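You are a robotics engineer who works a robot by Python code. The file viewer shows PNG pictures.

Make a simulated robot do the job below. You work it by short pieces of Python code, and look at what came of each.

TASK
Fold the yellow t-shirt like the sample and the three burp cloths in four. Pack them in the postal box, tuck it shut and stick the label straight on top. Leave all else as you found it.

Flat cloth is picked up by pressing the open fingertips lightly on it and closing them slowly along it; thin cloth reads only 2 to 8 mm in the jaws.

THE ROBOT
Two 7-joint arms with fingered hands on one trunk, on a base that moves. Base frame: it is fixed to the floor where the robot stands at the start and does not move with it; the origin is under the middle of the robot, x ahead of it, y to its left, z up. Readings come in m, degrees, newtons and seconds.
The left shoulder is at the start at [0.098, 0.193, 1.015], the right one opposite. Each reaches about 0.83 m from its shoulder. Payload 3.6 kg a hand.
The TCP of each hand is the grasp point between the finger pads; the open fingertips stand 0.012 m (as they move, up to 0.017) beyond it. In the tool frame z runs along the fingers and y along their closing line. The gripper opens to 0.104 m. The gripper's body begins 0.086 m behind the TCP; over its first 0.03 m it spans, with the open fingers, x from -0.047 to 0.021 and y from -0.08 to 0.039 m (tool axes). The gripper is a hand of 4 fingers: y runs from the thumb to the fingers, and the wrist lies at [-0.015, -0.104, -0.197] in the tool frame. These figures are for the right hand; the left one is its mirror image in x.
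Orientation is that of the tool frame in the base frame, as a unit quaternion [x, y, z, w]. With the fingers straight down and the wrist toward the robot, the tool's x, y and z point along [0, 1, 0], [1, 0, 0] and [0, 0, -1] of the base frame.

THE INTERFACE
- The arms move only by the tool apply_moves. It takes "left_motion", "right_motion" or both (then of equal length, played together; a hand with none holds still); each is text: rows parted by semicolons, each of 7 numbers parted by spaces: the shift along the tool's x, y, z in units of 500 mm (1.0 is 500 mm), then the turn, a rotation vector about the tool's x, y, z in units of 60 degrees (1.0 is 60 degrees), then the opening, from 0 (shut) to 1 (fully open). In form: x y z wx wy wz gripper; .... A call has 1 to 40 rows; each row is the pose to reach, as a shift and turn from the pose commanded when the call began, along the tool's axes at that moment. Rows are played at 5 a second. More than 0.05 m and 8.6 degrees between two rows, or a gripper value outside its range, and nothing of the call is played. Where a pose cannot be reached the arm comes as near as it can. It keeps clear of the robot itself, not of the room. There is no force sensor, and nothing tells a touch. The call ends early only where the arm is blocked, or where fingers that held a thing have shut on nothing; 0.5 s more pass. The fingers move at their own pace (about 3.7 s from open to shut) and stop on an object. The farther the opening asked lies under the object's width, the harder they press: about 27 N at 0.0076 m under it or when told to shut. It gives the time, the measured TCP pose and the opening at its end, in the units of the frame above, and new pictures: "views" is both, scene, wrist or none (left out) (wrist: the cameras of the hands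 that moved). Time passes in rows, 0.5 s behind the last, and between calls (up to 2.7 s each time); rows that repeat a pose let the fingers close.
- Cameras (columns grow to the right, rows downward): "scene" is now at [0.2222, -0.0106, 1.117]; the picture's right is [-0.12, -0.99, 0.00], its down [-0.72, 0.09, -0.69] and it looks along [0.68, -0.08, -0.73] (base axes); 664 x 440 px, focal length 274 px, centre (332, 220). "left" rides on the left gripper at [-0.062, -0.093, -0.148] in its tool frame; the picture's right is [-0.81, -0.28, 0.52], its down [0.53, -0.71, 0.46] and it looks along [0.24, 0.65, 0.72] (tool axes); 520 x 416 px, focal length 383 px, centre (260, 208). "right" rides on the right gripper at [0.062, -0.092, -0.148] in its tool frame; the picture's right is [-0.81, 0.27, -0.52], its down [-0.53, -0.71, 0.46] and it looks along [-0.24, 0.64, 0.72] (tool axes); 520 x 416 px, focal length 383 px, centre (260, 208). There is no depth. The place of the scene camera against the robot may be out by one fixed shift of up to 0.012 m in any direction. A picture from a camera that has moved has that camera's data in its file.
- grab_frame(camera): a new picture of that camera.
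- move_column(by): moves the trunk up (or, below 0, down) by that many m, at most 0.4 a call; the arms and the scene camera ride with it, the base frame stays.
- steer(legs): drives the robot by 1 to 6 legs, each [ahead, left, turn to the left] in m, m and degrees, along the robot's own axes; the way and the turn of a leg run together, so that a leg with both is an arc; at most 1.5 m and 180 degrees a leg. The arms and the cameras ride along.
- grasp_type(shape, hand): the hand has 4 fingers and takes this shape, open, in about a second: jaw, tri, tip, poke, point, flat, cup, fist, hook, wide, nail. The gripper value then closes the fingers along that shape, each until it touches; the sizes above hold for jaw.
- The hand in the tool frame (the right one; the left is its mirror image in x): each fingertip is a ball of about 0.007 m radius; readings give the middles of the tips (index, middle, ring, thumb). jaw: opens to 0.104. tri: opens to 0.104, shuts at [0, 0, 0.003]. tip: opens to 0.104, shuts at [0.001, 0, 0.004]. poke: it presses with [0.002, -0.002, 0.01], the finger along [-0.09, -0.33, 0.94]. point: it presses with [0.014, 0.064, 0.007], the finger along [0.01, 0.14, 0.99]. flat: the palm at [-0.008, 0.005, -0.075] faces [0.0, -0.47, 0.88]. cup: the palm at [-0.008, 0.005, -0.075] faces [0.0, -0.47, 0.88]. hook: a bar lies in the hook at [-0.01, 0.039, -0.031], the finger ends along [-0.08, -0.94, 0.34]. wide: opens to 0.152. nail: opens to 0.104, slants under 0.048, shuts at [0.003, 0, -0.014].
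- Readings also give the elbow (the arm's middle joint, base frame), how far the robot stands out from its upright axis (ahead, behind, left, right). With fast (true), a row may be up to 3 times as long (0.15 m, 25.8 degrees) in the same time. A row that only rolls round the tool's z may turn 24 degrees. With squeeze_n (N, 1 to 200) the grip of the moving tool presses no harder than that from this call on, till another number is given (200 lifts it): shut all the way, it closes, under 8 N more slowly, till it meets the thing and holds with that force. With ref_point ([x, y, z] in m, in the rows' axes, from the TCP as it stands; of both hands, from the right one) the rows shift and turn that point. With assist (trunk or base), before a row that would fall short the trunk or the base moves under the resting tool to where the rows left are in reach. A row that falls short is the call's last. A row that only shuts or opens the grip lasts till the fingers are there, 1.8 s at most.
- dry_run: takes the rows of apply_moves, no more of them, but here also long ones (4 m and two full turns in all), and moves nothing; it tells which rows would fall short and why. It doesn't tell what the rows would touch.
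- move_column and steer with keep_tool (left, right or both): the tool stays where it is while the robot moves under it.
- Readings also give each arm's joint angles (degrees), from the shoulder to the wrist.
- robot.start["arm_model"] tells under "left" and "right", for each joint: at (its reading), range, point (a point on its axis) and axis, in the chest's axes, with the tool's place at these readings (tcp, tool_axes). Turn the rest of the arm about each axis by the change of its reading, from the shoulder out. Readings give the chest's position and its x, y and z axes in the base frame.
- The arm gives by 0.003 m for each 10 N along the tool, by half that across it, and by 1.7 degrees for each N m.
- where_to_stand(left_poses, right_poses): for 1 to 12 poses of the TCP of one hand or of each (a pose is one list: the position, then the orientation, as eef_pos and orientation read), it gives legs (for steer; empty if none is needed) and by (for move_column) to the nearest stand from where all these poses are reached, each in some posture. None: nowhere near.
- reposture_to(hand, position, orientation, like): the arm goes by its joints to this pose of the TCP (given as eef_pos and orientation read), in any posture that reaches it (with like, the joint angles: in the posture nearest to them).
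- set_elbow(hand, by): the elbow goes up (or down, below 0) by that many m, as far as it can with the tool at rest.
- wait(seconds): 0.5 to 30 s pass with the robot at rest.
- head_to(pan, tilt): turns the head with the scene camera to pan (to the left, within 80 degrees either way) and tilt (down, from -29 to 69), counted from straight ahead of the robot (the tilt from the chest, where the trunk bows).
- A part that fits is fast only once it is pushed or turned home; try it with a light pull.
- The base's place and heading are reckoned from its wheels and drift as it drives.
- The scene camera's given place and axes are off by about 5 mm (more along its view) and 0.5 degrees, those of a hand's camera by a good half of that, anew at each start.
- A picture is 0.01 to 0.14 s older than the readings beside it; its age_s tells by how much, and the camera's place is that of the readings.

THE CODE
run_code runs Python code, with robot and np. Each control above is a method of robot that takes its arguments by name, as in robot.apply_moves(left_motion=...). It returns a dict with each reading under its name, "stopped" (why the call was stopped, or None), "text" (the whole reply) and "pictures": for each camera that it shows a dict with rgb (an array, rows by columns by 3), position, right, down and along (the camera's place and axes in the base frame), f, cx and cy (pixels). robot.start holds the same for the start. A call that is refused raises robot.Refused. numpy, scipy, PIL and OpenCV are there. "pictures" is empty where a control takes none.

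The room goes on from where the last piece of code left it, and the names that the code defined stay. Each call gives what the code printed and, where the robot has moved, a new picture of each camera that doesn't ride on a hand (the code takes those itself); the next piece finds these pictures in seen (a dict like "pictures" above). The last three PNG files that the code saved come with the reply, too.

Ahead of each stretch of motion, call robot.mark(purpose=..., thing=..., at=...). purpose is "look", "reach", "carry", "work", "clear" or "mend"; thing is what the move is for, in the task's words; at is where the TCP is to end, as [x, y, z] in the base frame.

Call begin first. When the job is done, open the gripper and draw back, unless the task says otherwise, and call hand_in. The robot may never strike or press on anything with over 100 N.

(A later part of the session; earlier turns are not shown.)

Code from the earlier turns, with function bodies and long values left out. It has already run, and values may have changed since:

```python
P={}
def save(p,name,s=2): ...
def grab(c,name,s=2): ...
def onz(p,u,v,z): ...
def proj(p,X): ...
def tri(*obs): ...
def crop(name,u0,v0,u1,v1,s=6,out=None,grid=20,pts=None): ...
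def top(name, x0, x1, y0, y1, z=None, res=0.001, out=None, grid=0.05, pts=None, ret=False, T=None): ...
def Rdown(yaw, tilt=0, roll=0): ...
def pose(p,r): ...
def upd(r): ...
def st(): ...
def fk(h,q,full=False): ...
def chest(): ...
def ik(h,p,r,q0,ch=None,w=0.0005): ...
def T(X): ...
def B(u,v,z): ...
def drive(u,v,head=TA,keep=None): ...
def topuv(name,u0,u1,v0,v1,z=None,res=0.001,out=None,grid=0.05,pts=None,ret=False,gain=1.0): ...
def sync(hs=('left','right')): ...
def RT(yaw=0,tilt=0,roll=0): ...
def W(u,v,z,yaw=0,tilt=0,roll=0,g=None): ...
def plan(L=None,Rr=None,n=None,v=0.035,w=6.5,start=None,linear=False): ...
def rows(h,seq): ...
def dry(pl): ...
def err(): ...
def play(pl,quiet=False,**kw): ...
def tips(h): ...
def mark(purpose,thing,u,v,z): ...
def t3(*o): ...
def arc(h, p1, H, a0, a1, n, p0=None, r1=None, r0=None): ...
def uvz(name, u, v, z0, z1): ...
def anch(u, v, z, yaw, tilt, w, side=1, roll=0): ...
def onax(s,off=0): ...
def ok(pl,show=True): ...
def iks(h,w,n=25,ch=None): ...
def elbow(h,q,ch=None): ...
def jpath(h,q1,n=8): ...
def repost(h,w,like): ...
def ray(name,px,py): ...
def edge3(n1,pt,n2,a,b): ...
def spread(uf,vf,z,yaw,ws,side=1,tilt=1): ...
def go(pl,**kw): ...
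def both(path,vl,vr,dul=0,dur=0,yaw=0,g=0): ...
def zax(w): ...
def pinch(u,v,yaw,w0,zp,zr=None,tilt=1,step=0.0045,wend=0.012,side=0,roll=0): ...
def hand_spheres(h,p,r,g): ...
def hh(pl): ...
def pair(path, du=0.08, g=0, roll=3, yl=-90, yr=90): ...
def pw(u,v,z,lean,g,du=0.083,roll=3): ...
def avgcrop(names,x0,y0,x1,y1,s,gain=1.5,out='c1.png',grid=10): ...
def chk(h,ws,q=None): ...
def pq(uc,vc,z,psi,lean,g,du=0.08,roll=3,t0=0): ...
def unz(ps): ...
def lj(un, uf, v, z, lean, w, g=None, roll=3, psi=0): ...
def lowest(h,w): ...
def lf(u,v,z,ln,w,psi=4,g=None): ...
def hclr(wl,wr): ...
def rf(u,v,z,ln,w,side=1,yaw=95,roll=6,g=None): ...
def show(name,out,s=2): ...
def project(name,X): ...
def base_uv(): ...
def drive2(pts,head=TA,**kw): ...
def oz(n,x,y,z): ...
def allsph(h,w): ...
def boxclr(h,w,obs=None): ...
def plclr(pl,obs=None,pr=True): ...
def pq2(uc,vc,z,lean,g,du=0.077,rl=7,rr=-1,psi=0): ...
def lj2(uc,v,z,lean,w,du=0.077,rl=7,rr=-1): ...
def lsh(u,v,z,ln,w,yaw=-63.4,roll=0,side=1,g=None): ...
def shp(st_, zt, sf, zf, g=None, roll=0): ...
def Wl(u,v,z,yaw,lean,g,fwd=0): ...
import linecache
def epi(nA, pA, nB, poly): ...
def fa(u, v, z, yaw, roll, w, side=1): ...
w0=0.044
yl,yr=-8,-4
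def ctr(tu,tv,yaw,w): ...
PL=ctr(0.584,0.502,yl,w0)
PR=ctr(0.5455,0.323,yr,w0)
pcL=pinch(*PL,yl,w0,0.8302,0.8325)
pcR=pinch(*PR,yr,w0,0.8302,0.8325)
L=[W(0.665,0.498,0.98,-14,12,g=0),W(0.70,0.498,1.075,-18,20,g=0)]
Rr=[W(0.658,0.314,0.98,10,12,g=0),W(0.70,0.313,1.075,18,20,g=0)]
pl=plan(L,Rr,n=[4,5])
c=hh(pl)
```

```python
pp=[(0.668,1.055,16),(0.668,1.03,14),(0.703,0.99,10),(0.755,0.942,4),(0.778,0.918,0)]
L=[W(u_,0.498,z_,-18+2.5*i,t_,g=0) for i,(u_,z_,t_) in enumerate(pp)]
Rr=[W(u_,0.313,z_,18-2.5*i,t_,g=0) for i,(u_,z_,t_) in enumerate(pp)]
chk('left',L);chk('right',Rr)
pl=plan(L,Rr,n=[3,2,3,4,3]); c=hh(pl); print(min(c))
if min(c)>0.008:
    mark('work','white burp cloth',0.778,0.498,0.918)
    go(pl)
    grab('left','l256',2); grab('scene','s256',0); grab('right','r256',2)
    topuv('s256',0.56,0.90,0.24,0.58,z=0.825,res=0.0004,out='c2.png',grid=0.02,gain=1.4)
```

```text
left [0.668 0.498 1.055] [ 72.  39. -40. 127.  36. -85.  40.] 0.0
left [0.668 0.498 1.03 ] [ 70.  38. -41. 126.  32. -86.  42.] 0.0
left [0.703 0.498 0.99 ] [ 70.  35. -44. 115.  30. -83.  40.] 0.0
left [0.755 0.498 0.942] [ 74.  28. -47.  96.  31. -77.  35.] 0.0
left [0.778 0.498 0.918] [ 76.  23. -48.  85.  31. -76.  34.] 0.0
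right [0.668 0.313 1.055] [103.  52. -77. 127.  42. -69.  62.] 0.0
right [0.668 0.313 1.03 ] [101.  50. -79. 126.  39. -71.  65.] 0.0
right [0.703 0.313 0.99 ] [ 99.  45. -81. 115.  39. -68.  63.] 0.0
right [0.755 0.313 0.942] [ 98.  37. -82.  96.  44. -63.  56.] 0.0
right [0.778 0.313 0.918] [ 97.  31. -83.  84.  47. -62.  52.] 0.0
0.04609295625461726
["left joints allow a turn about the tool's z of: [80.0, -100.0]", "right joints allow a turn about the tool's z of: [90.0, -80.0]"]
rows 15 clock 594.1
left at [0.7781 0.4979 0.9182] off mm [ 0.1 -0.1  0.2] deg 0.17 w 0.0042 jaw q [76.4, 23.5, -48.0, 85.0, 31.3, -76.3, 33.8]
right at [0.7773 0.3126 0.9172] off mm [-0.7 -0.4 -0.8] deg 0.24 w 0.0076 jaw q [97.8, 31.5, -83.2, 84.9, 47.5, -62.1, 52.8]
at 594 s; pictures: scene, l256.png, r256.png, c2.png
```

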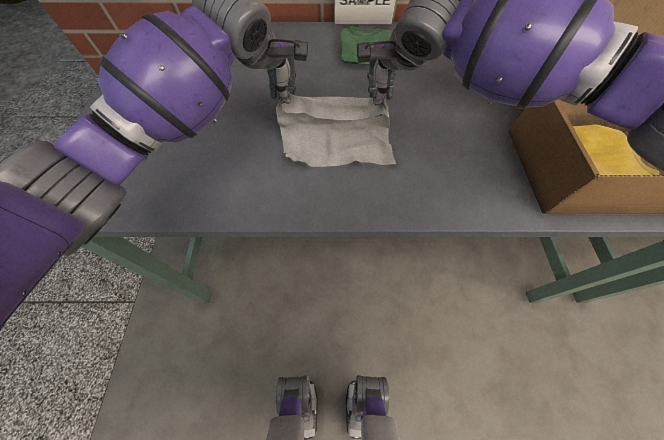

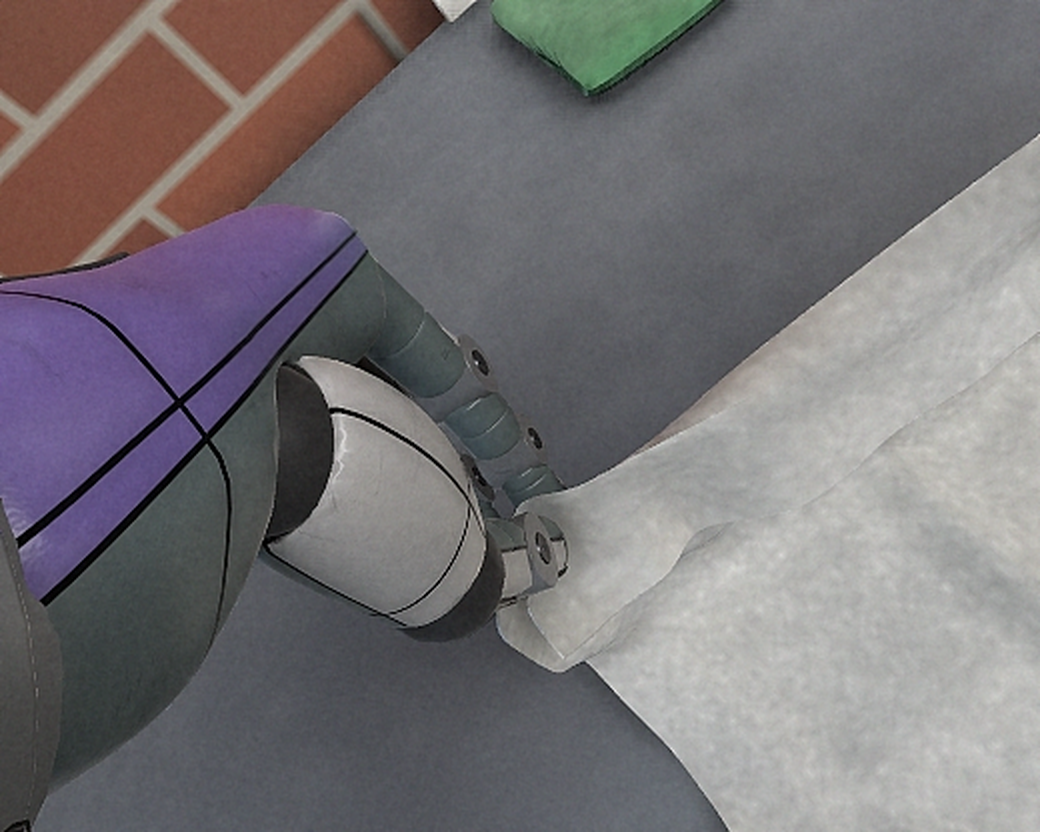

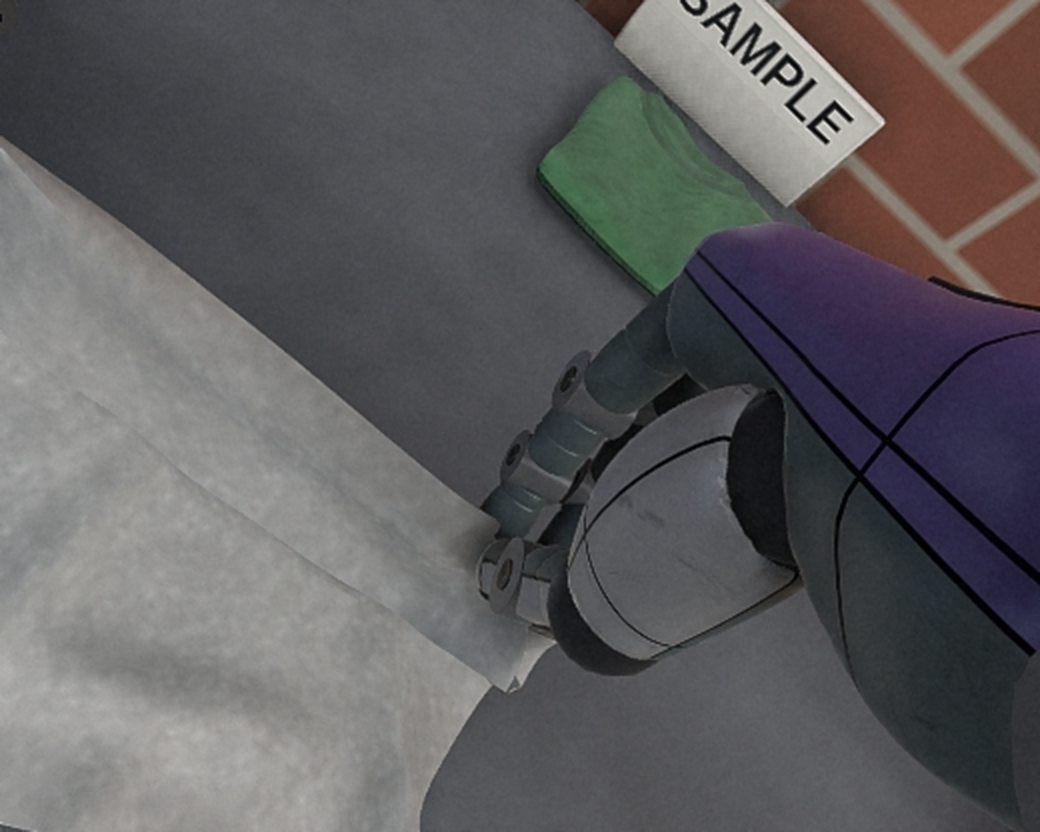

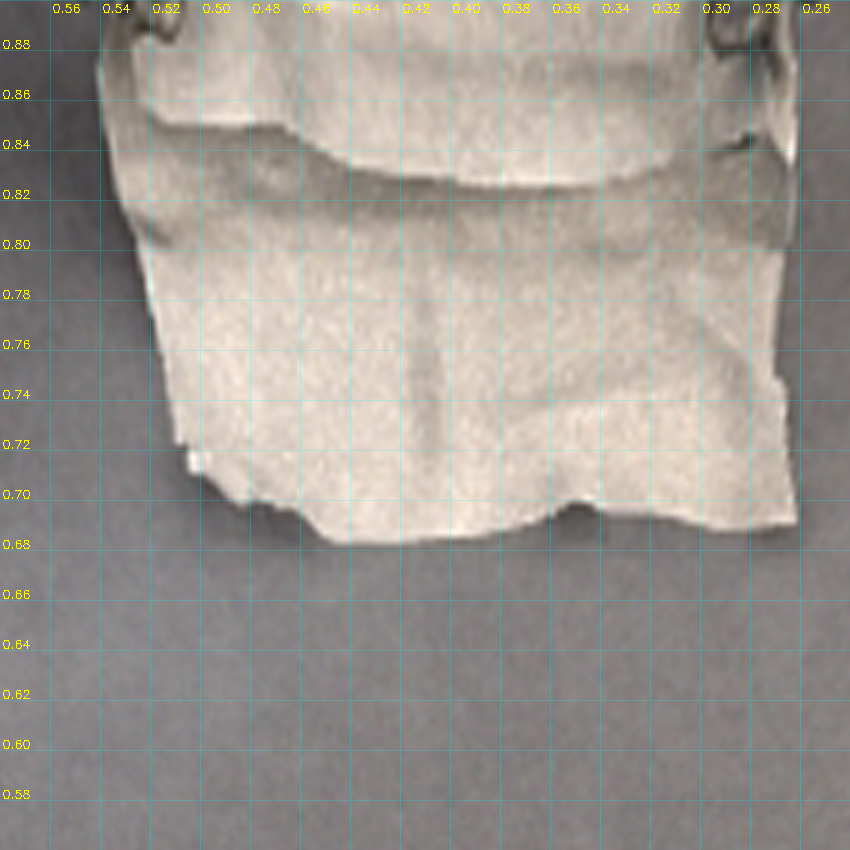

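```python
for i in range(5): grab('scene','s256_%d'%i,0)
avgcrop(['s256_%d'%i for i in range(5)],265,85,410,180,8,gain=1.5,out='c1.png',grid=10)
crop('s255',265,100,410,160,8,out='c2.png',grid=10)
```

```text
at 594 s; pictures: c1.png, c2.png
```

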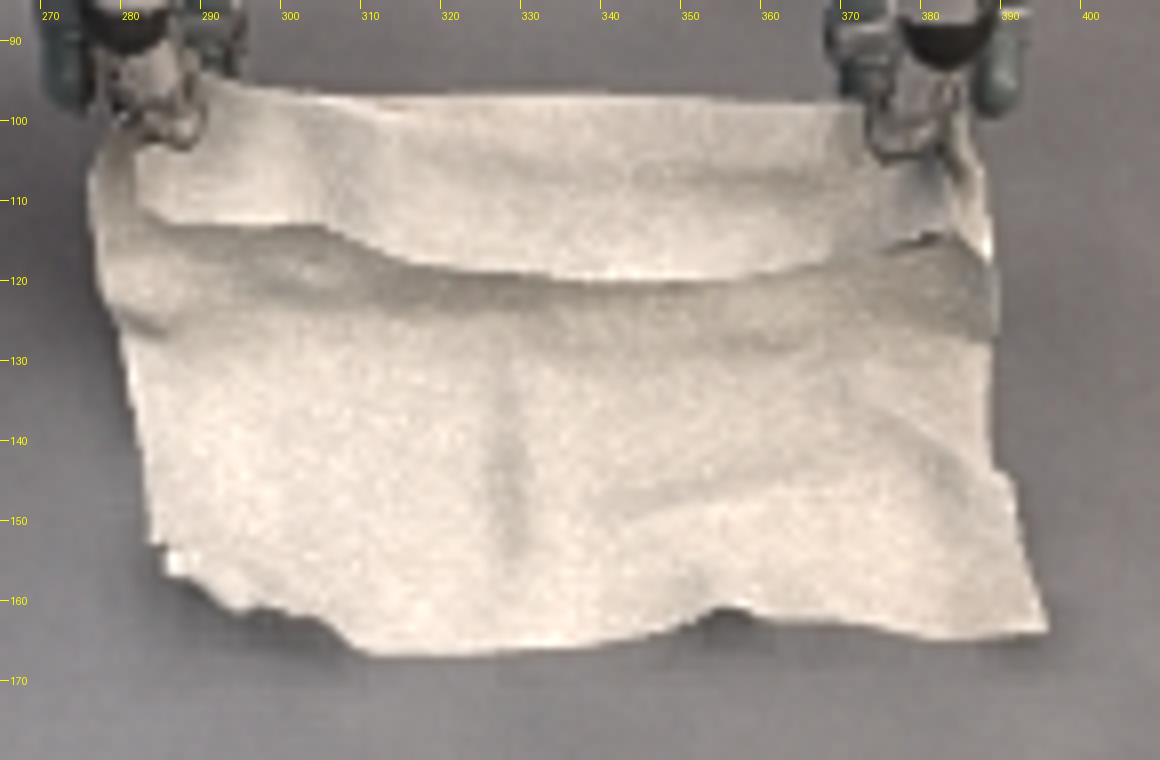

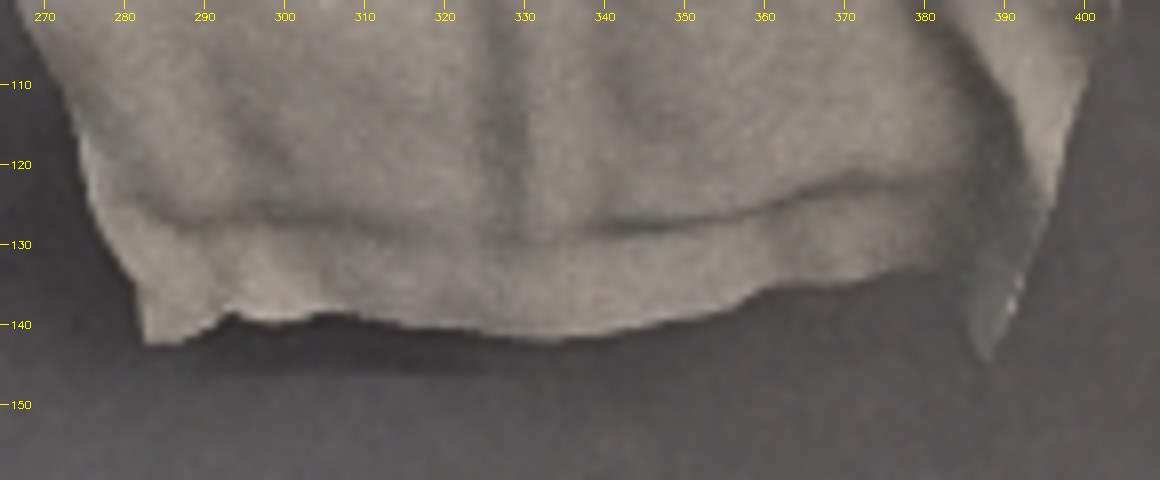

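```python
pp=[(0.800,0.897,0,0.0),(0.778,0.897,-8,-0.006),(0.742,0.882,-19,-0.014),(0.728,0.862,-22,-0.017),(0.734,0.846,-12,-0.017),(0.741,0.8345,0,-0.017)]
L=[W(u_,0.498+dv,z_,-8+0.8*i,t_,g=0) for i,(u_,z_,t_,dv) in enumerate(pp)]
Rr=[W(u_+0.002,0.312+dv,z_,8-1.4*i,t_,g=0) for i,(u_,z_,t_,dv) in enumerate(pp)]
chk('left',L);chk('right',Rr)
pl=plan(L,Rr,n=[2,2,3,2,2,2]); c=hh(pl); print(min(c))
if min(c)>0.008:
    mark('work','white burp cloth',0.741,0.481,0.8345)
    go(pl)
    grab('left','l257',2); grab('scene','s257',0); grab('right','r257',2)
    crop('s257',265,100,420,190,7,out='c1.png',grid=10)
```

```text
left [0.8   0.498 0.897] [ 77.  21. -49.  76.  31. -71.  31.] 0.0
left [0.778 0.492 0.897] [ 79.  19. -49.  75.  35. -79.  31.] 0.0
left [0.742 0.484 0.882] [ 80.  16. -49.  72.  39. -88.  31.] 0.0
left [0.728 0.481 0.862] [ 78.  16. -50.  71.  39. -88.  32.] 0.0
left [0.734 0.481 0.846] [ 73.  19. -51.  80.  32. -81.  37.] 0.0
left [0.741 0.481 0.834] [ 66.  23. -52.  88.  21. -72.  44.] 0.0
right [0.802 0.312 0.897] [ 97.  28. -83.  75.  49. -57.  49.] 0.0
right [0.78  0.306 0.897] [ 98.  27. -83.  74.  56. -64.  46.] 0.0
right [0.744 0.298 0.882] [ 98.  27. -83.  73.  64. -72.  43.] 0.0
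right [0.73  0.295 0.862] [ 96.  27. -83.  72.  65. -72.  44.] 0.0
right [0.736 0.295 0.846] [ 92.  31. -84.  81.  52. -66.  54.] 0.0
right [0.743 0.295 0.834] [ 88.  34. -84.  88.  34. -61.  66.] 0.0
0.025587182948215704
["left joints allow a turn about the tool's z of: [100.0, -100.0]", "right joints allow a turn about the tool's z of: [100.0, -40.0]"]
rows 13 clock 597.4
left at [0.7414 0.48   0.8348] off mm [ 0.4 -1.   0.3] deg 0.22 w 0.0042 jaw q [67.0, 22.9, -52.8, 87.1, 21.2, -71.2, 44.3]
right at [0.7426 0.2946 0.8339] off mm [-0.4 -0.4 -0.6] deg 0.21 w 0.0075 jaw q [89.2, 33.8, -87.4, 88.2, 35.0, -60.0, 67.7]
at 597 s; pictures: scene, l257.png, r257.png, c1.png
```

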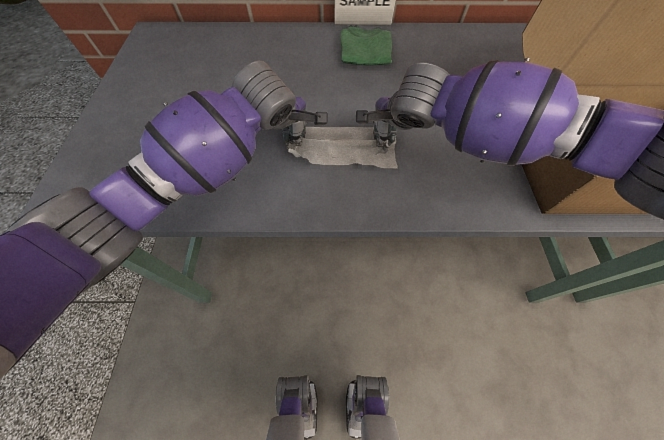

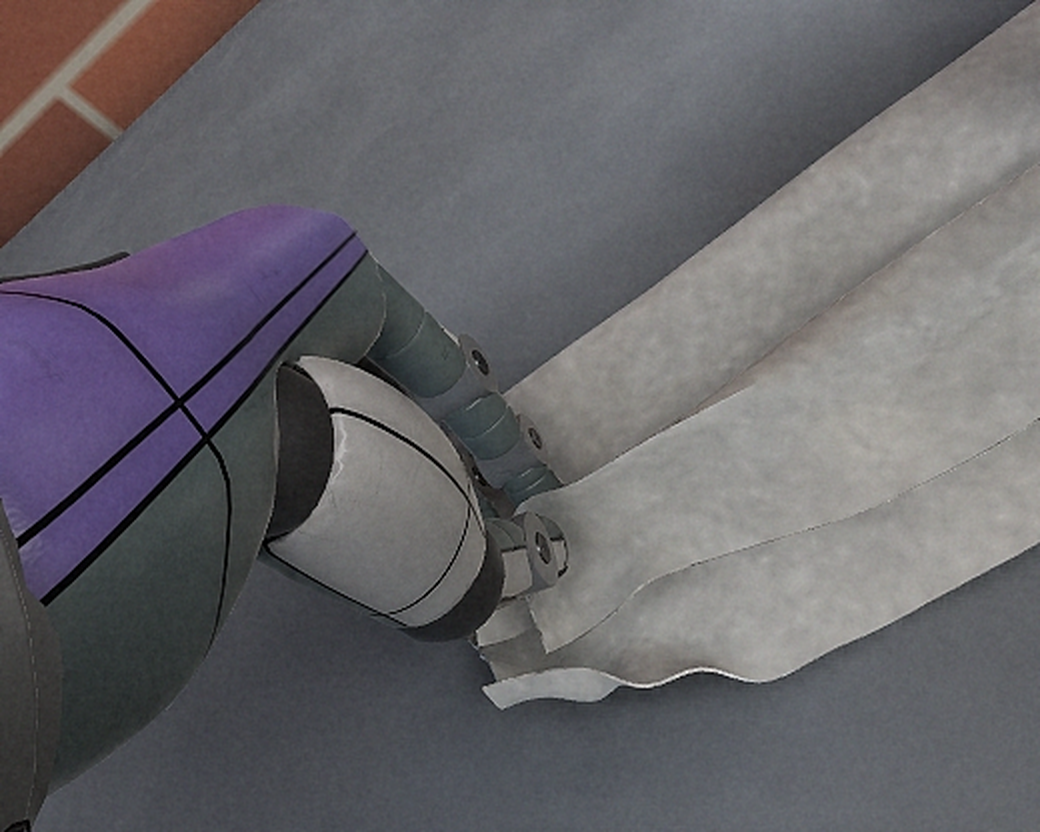

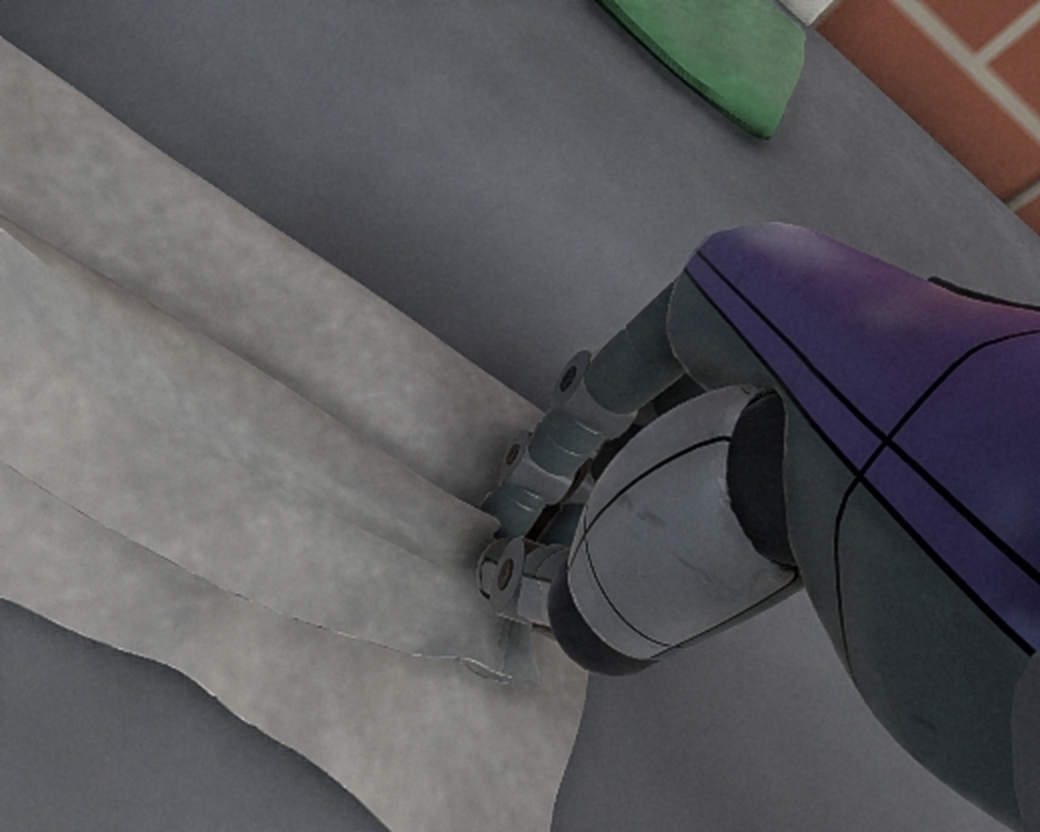

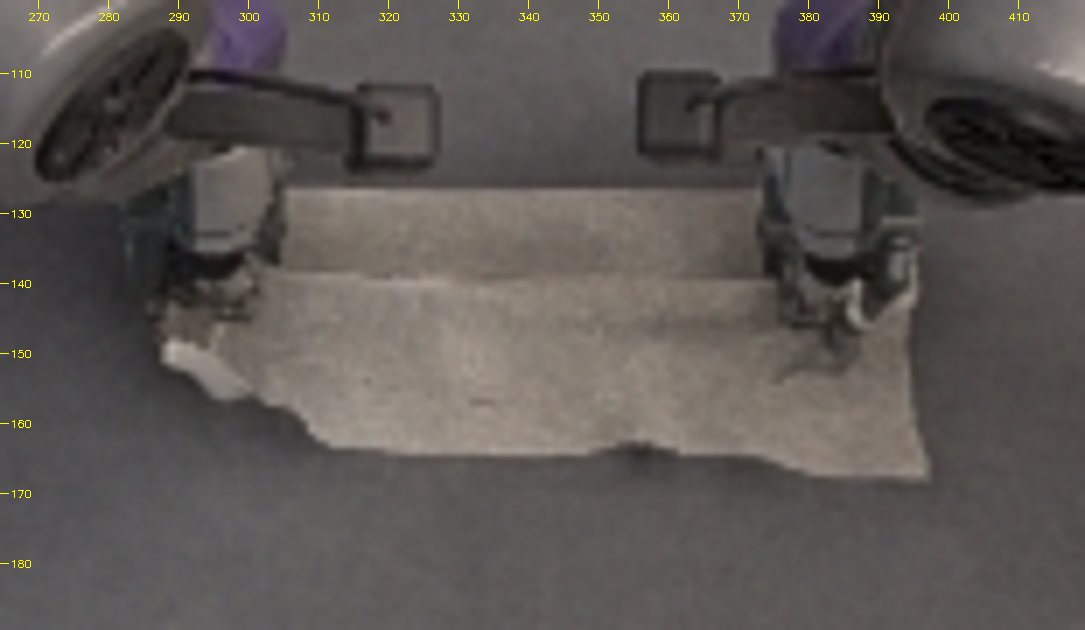

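```python
for p in [(268,341),(230,331),(160,315),(80,277),(0,230)]: print('top R',p,np.round(oz('r257',*p,0.828),4))
for p in [(195,415),(160,383),(110,350),(50,323),(0,299),(277,415),(294,340)]: print('bot R',p,np.round(oz('r257',*p,0.825),4))
for p in [(274,326),(320,292),(400,268),(519,210)]: print('top L',p,np.round(oz('l257',*p,0.83),4))
for p in [(382,340),(450,310),(519,273)]: print('bot L',p,np.round(oz('l257',*p,0.825),4))
print('c4',np.round(oz('s257',397,168,0.825),4),'c1',t3(('s257',288,150),('l257',242,344)))
print('fold',edge3('l257',(400,93),'s257',(310,126.5),(370,126.5)),edge3('r257',(130,105),'s257',(310,126.5),(370,126.5)))
for i in range(4): grab('right','r257_%d'%i,0); grab('left','l257_%d'%i,0)
avgcrop(['r257_%d'%i for i in range(4)],180,250,320,400,7,gain=1.9,out='c1.png',grid=10)
avgcrop(['l257_%d'%i for i in range(4)],220,240,400,370,6,gain=1.5,out='c2.png',grid=10)
```

```text
top R (268, 341) [0.7216 0.2769 0.828 ]
top R (230, 331) [0.7166 0.2963 0.828 ]
top R (160, 315) [0.7077 0.3275 0.828 ]
top R (80, 277) [0.7054 0.362  0.828 ]
top R (0, 230) [0.7063 0.3948 0.828 ]
bot R (195, 415) [0.6812 0.2965 0.825 ]
bot R (160, 383) [0.6857 0.3147 0.825 ]
bot R (110, 350) [0.688  0.3377 0.825 ]
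bot R (50, 323) [0.6869 0.3612 0.825 ]
bot R (0, 299) [0.6864 0.3796 0.825 ]
bot R (277, 415) [0.6955 0.2609 0.825 ]
bot R (294, 340) [0.7303 0.2618 0.825 ]
top L (274, 326) [0.7204 0.4851 0.83  ]
top L (320, 292) [0.7219 0.4588 0.83  ]
top L (400, 268) [0.7112 0.4246 0.83  ]
top L (519, 210) [0.7052 0.3769 0.83  ]
bot L (382, 340) [0.6925 0.4469 0.825 ]
bot L (450, 310) [0.6891 0.419  0.825 ]
bot L (519, 273) [0.6878 0.3919 0.825 ]
c4 [0.6804 0.2602 0.825 ] c1 (array([0.716 , 0.4977, 0.8421]), [0.0006, 0.0006])
fold [0.7037 0.403  0.9208] [0.7421 0.3787 0.8847]
at 597 s; pictures: c1.png, c2.png
```

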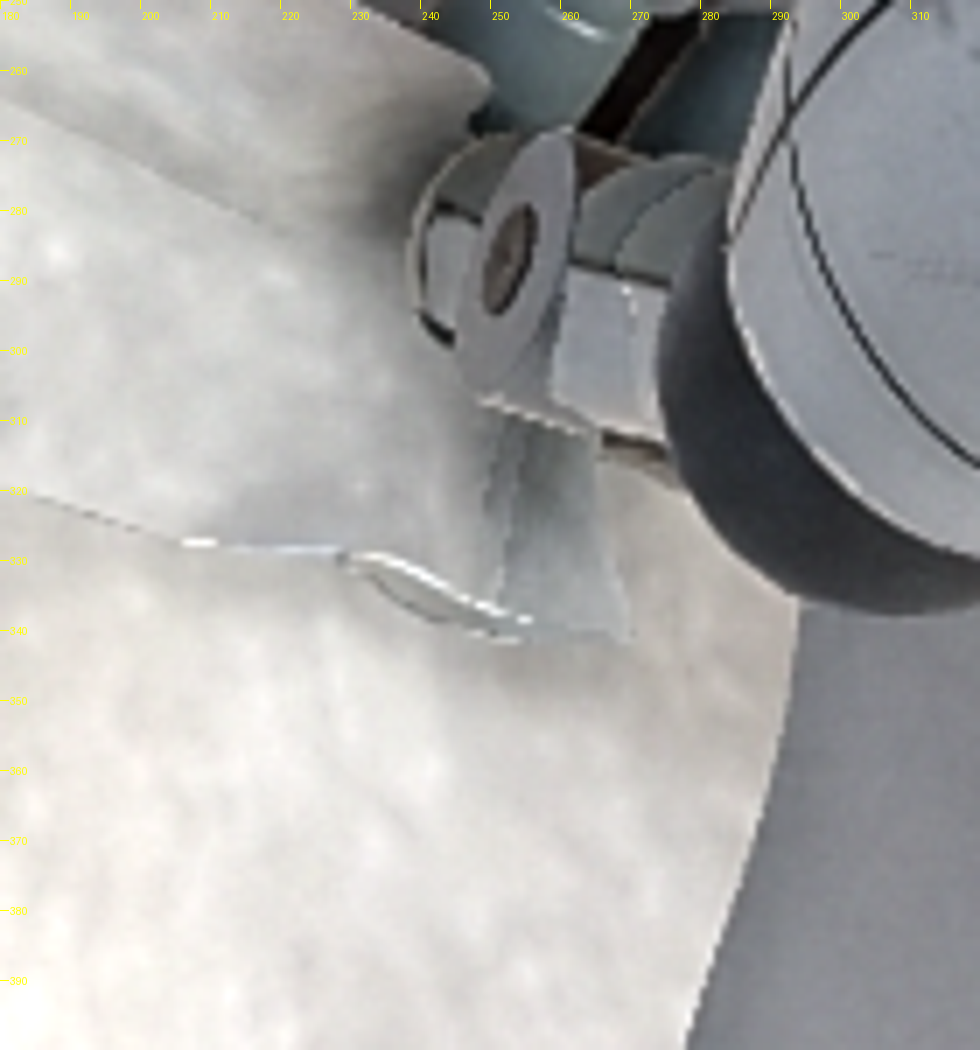

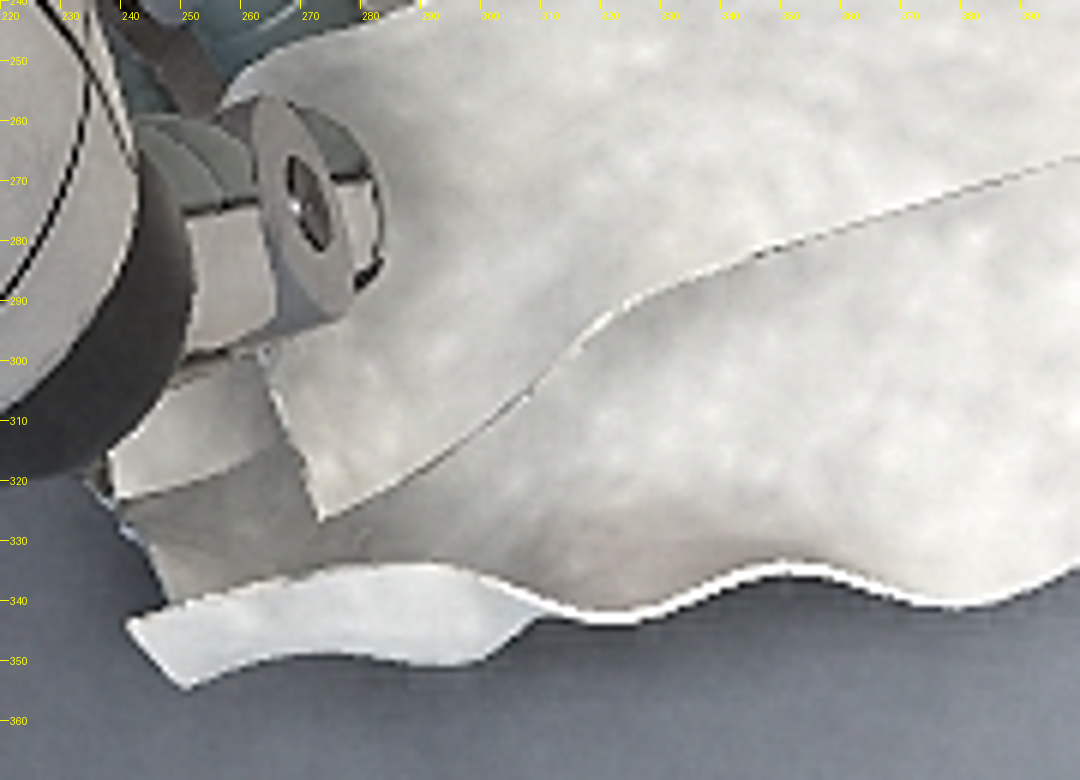

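```python
fl=(0.7435,0.482); fr=(0.7415,0.290)
L=[W(0.737,0.482,0.837,-3,0,g=0),anch(*fl,0.8325,-2,1,0.004,1)[:2]+(0,)]
Rr=[W(0.734,0.291,0.837,3,0,g=0),anch(*fr,0.8325,4,1,0.007,1)[:2]+(0,)]; n=[1,1]
for w in (0.012,0.018,0.024,0.030,0.036,0.042,0.046,0.046):
    L.append(anch(*fl,0.832,-2,1.5,w,1)); Rr.append(anch(*fr,0.832,5,1.5,w,1)); n.append(1)
L+=[anch(*fl,0.85,-2,1,0.046,1),W(0.70,0.505,0.915,-30,0,1,g=0.046)]
Rr+=[anch(*fr,0.85,5,1,0.046,1),W(0.745,0.27,0.915,30,0,1,g=0.046)]; n+=[2,5]
pl=plan(L,Rr,n=n); c=hh(pl); print(min(c))
if min(c)>0.008:
    mark('work','white burp cloth',0.713,0.482,0.832)
    go(pl)
    grab('left','l258',2); grab('scene','s258',0); grab('right','r258',2)
    crop('s258',265,100,420,190,7,out='c1.png',grid=10)
```

```text
0.03496291749553625
["left joints allow a turn about the tool's z of: [120.0, -180.0]", "right joints allow a turn about the tool's z of: [140.0, -80.0]"]
rows 17 clock 601.2
left at [0.6995 0.5043 0.9154] off mm [-0.5 -0.7  0.4] deg 0.17 w 0.0445 jaw q [71.1, 37.0, -50.1, 103.2, 45.9, -71.2, 19.7]
right at [0.7446 0.2697 0.9137] off mm [-0.4 -0.3 -1.3] deg 0.25 w 0.0457 jaw q [100.0, 44.0, -88.0, 90.1, 67.4, -46.8, 22.3]
at 601 s; pictures: scene, l258.png, r258.png, c1.png
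```

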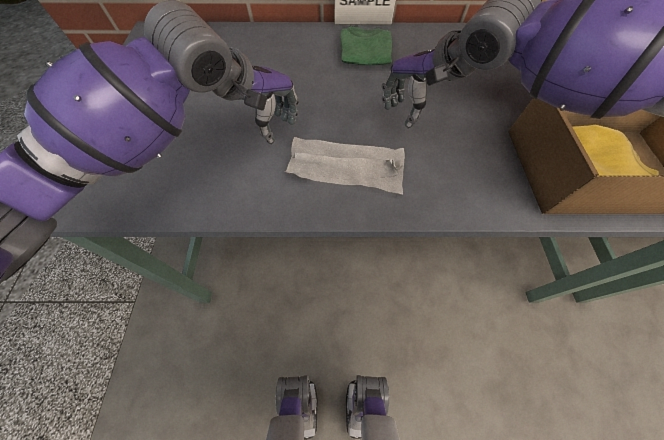

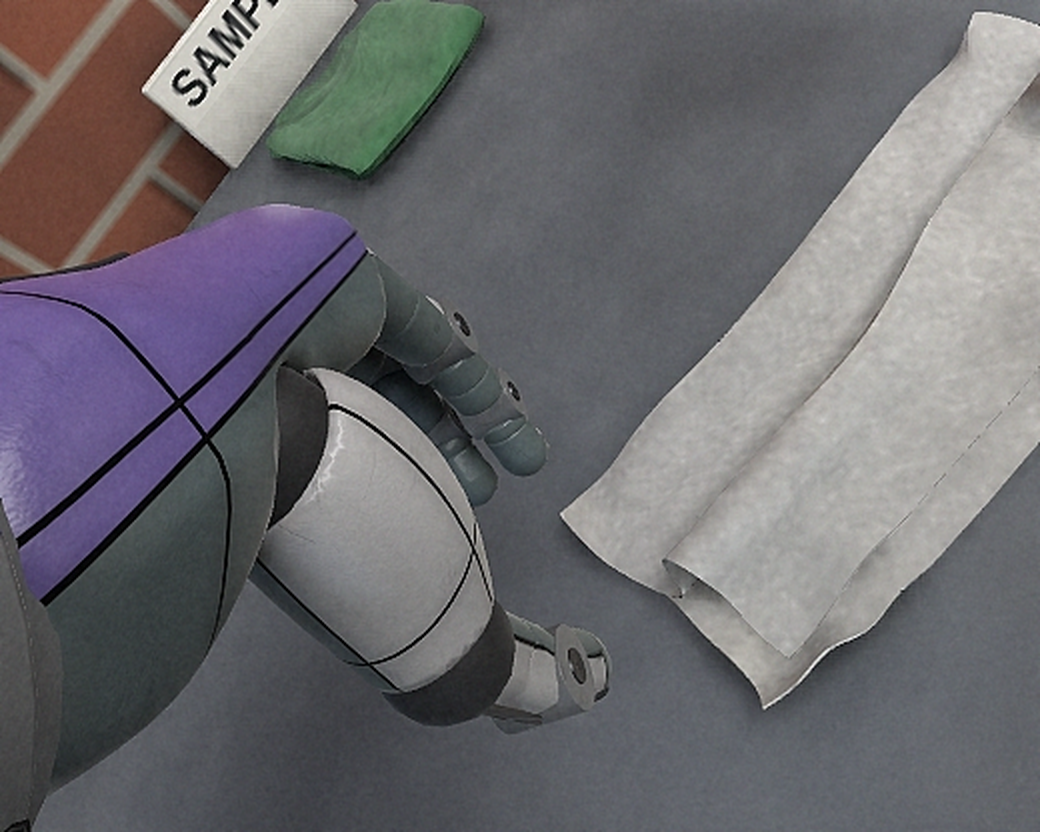

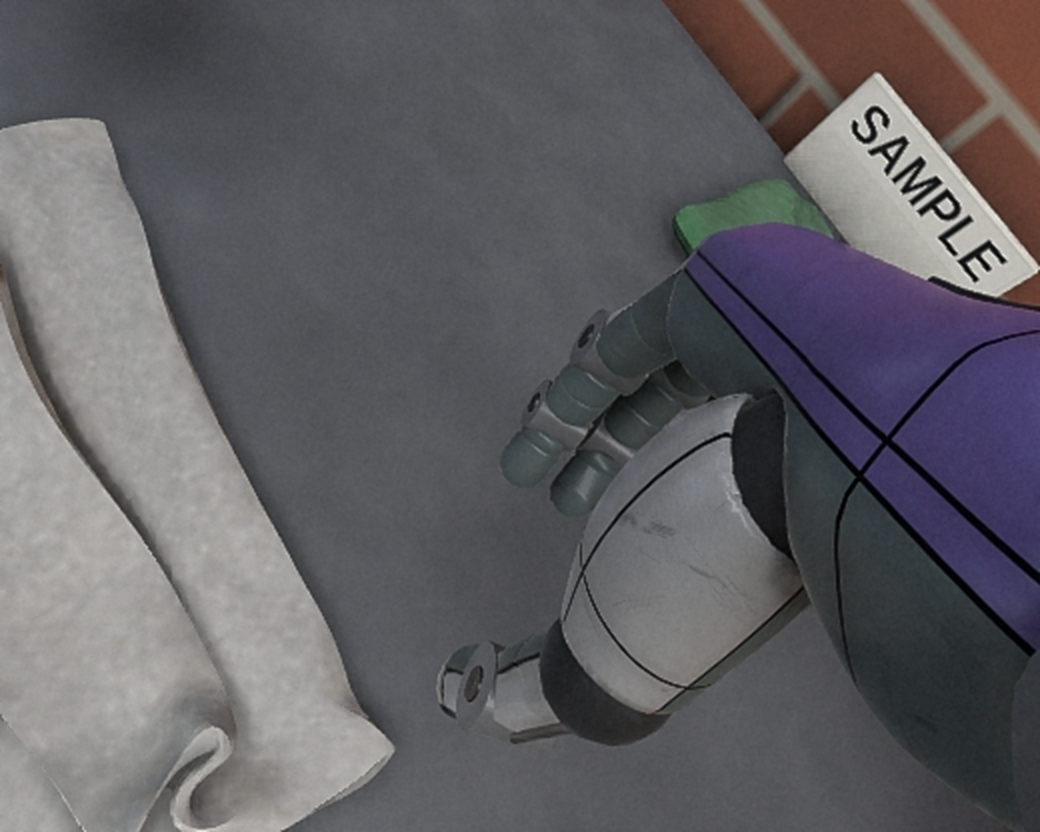

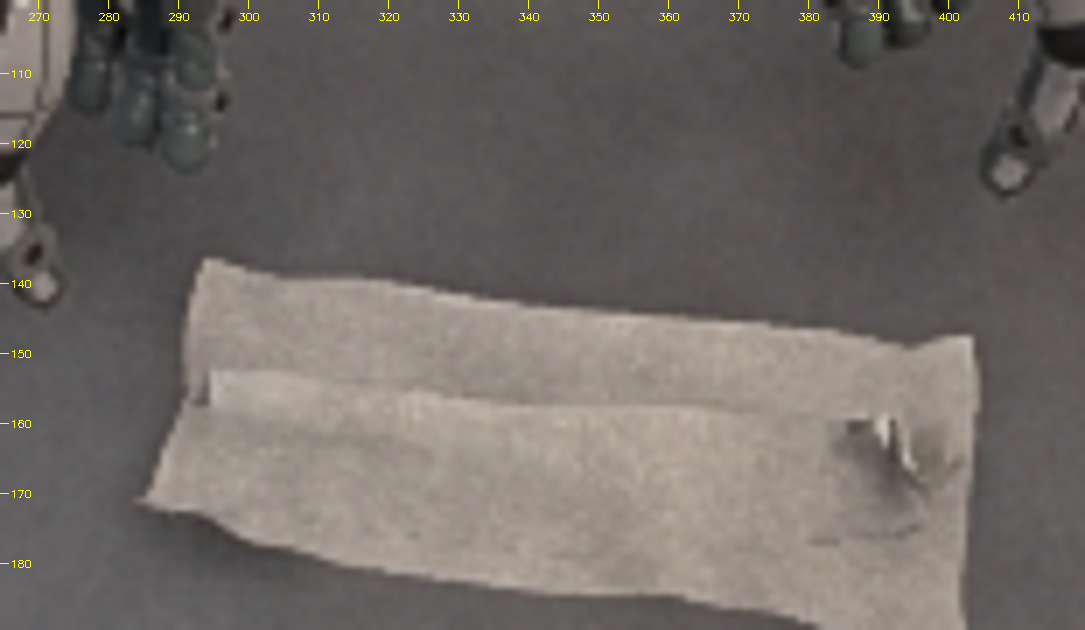

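```python
for i in range(5): grab('scene','s258_%d'%i,0); grab('left','l258_%d'%i,0); grab('right','r258_%d'%i,0)
topuv('s258',0.60,0.80,0.22,0.54,z=0.827,res=0.0003,out='c2.png',grid=0.02,gain=1.4)
avgcrop(['s258_%d'%i for i in range(5)],360,135,420,205,14,gain=1.5,out='c1.png',grid=10)
avgcrop(['r258_%d'%i for i in range(5)],0,310,210,416,5,gain=1.5,out='c3.png',grid=10)
```

```text
at 601 s; pictures: c2.png, c1.png, c3.png
```

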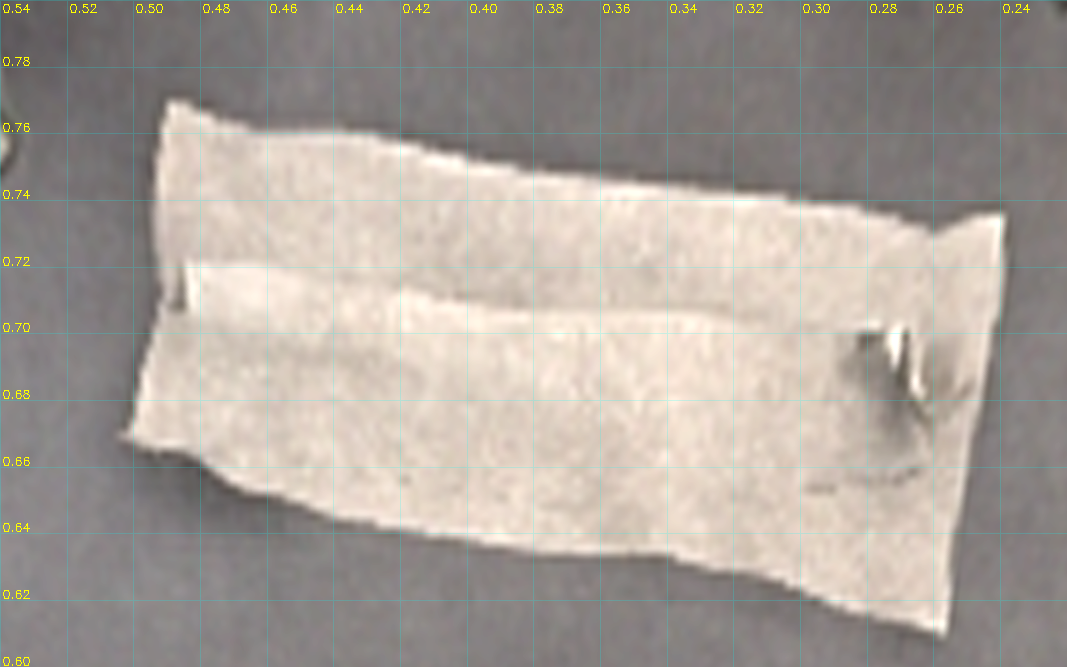

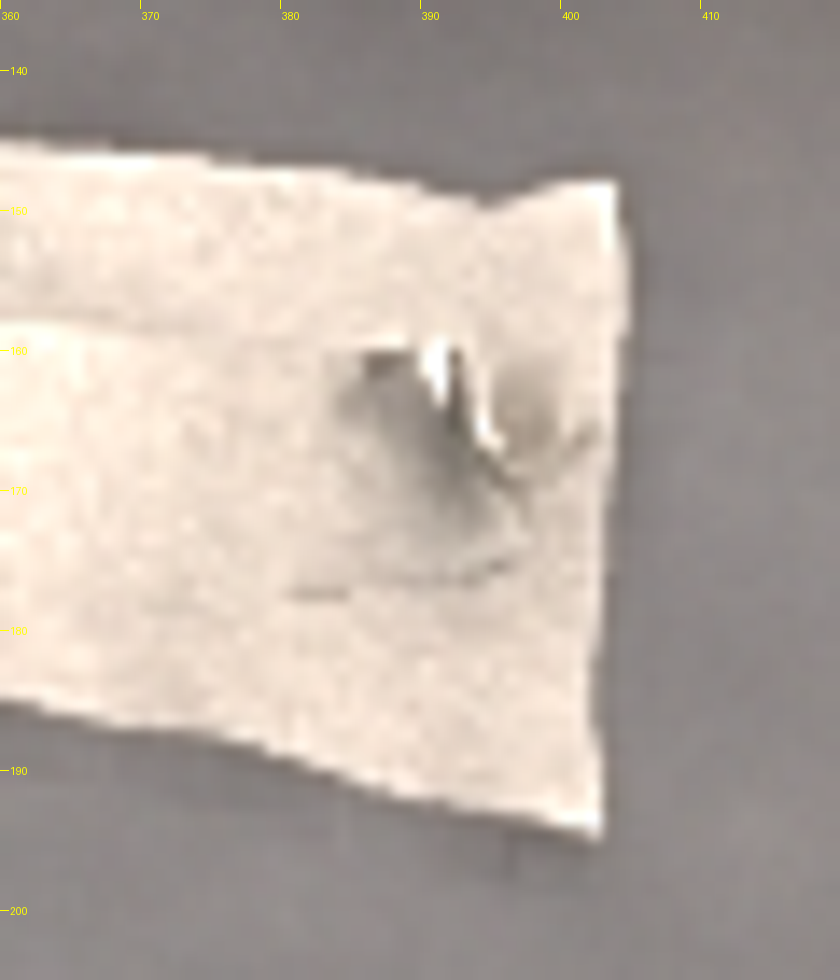

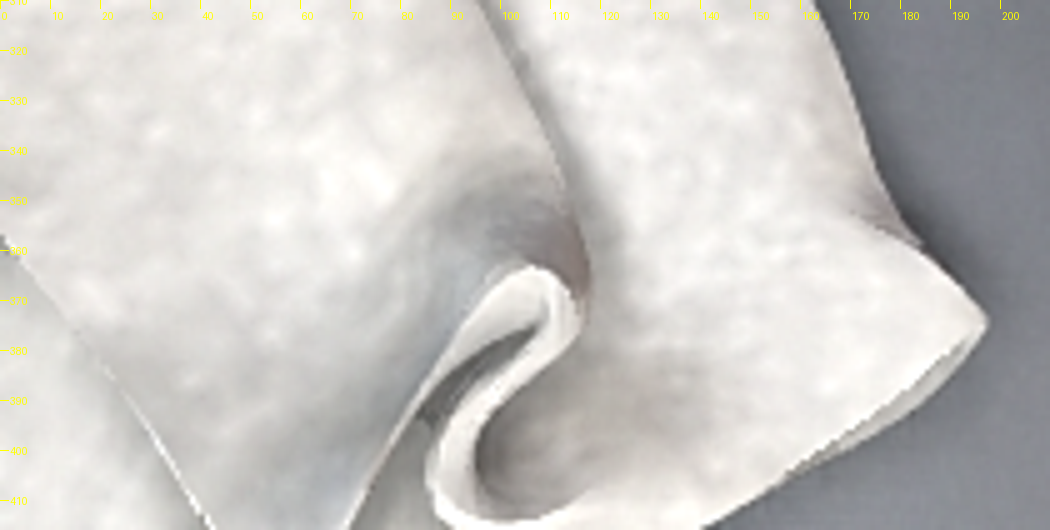

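```python
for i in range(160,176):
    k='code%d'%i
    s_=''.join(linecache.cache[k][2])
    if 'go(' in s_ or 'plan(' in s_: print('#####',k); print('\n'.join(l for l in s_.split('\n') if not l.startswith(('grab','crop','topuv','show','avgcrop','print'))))
ims=[]
for nm_ in ('s201','s206','s207'):
    if nm_ in P: ims.append(np.array(topuv(nm_,0.72,0.96,0.62,0.96,z=0.828,res=0.0006,out='c3.png',gain=1.8,ret=True)))
print([type(i) for i in ims],[k for k in P if k.startswith('s20')])
```

```text
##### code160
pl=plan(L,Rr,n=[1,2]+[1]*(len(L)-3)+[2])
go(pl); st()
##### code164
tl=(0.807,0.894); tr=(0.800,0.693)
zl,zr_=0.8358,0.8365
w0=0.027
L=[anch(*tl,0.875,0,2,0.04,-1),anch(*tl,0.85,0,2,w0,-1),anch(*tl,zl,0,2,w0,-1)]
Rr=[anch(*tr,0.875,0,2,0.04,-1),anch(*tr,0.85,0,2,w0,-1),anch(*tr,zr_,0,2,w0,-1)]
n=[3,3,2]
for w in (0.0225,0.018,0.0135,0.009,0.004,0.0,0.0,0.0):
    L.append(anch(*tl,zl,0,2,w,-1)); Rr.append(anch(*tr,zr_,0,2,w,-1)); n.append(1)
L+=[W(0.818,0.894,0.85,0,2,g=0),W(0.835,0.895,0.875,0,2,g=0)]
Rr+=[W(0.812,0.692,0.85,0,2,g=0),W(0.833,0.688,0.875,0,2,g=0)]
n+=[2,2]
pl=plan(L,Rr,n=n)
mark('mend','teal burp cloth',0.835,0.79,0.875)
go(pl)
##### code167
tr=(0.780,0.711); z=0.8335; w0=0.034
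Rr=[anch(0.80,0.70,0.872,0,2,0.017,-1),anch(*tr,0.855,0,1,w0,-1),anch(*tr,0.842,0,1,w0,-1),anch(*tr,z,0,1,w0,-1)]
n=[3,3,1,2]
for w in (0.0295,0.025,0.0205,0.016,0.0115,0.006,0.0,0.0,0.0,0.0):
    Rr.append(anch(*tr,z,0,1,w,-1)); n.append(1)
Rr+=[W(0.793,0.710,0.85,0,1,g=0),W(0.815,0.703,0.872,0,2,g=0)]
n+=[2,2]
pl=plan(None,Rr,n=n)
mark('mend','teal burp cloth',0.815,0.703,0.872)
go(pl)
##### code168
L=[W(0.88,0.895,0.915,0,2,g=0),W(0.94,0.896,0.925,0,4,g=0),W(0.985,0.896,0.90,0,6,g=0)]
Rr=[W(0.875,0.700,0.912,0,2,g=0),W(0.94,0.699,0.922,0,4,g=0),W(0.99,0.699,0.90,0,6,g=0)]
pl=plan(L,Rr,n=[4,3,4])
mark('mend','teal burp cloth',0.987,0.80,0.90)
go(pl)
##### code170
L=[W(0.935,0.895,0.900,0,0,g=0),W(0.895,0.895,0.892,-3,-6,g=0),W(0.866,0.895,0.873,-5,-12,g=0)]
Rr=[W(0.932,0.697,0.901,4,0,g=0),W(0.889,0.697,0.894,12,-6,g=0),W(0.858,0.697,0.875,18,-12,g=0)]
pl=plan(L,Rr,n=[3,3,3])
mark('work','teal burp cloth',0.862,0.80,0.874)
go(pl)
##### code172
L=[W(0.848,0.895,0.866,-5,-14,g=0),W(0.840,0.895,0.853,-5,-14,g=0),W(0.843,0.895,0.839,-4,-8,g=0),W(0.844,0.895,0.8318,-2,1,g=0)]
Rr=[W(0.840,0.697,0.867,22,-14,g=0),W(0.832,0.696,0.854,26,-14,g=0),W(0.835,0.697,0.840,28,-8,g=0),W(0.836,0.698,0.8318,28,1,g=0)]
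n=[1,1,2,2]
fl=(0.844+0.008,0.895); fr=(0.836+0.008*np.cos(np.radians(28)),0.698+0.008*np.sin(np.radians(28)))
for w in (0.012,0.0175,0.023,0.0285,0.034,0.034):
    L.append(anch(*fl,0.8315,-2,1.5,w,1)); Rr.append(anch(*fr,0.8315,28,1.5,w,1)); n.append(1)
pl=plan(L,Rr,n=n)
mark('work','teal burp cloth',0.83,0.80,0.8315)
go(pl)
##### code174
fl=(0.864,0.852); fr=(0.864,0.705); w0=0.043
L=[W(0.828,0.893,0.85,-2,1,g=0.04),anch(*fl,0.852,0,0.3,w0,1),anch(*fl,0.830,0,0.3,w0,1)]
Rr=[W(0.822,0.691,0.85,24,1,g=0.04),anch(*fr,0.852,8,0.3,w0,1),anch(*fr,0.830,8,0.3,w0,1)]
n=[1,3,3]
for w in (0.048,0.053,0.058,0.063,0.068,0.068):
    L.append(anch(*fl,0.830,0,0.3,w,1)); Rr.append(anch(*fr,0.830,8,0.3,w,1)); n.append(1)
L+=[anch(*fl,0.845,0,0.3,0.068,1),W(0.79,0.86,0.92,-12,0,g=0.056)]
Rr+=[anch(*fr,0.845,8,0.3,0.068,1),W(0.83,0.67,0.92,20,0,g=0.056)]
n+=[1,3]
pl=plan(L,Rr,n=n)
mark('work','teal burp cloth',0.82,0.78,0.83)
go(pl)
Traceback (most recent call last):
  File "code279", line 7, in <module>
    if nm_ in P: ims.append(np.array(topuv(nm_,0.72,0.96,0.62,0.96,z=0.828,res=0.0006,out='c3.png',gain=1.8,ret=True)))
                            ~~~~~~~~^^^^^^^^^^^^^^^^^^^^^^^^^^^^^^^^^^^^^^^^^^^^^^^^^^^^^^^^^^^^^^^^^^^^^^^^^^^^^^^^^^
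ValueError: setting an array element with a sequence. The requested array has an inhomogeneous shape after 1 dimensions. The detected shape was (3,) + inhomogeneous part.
at 601 s; pictures: none, as the robot has not moved
```

```python
for j,nm_ in enumerate(('s206','s207')):
    topuv(nm_,0.74,0.96,0.62,0.96,z=0.828,res=0.0004,out='c%d.png'%(j+1),gain=1.9,grid=0.02)
show('l207','c3.png')
```

```text
at 601 s; pictures: c1.png, c2.png, c3.png
```

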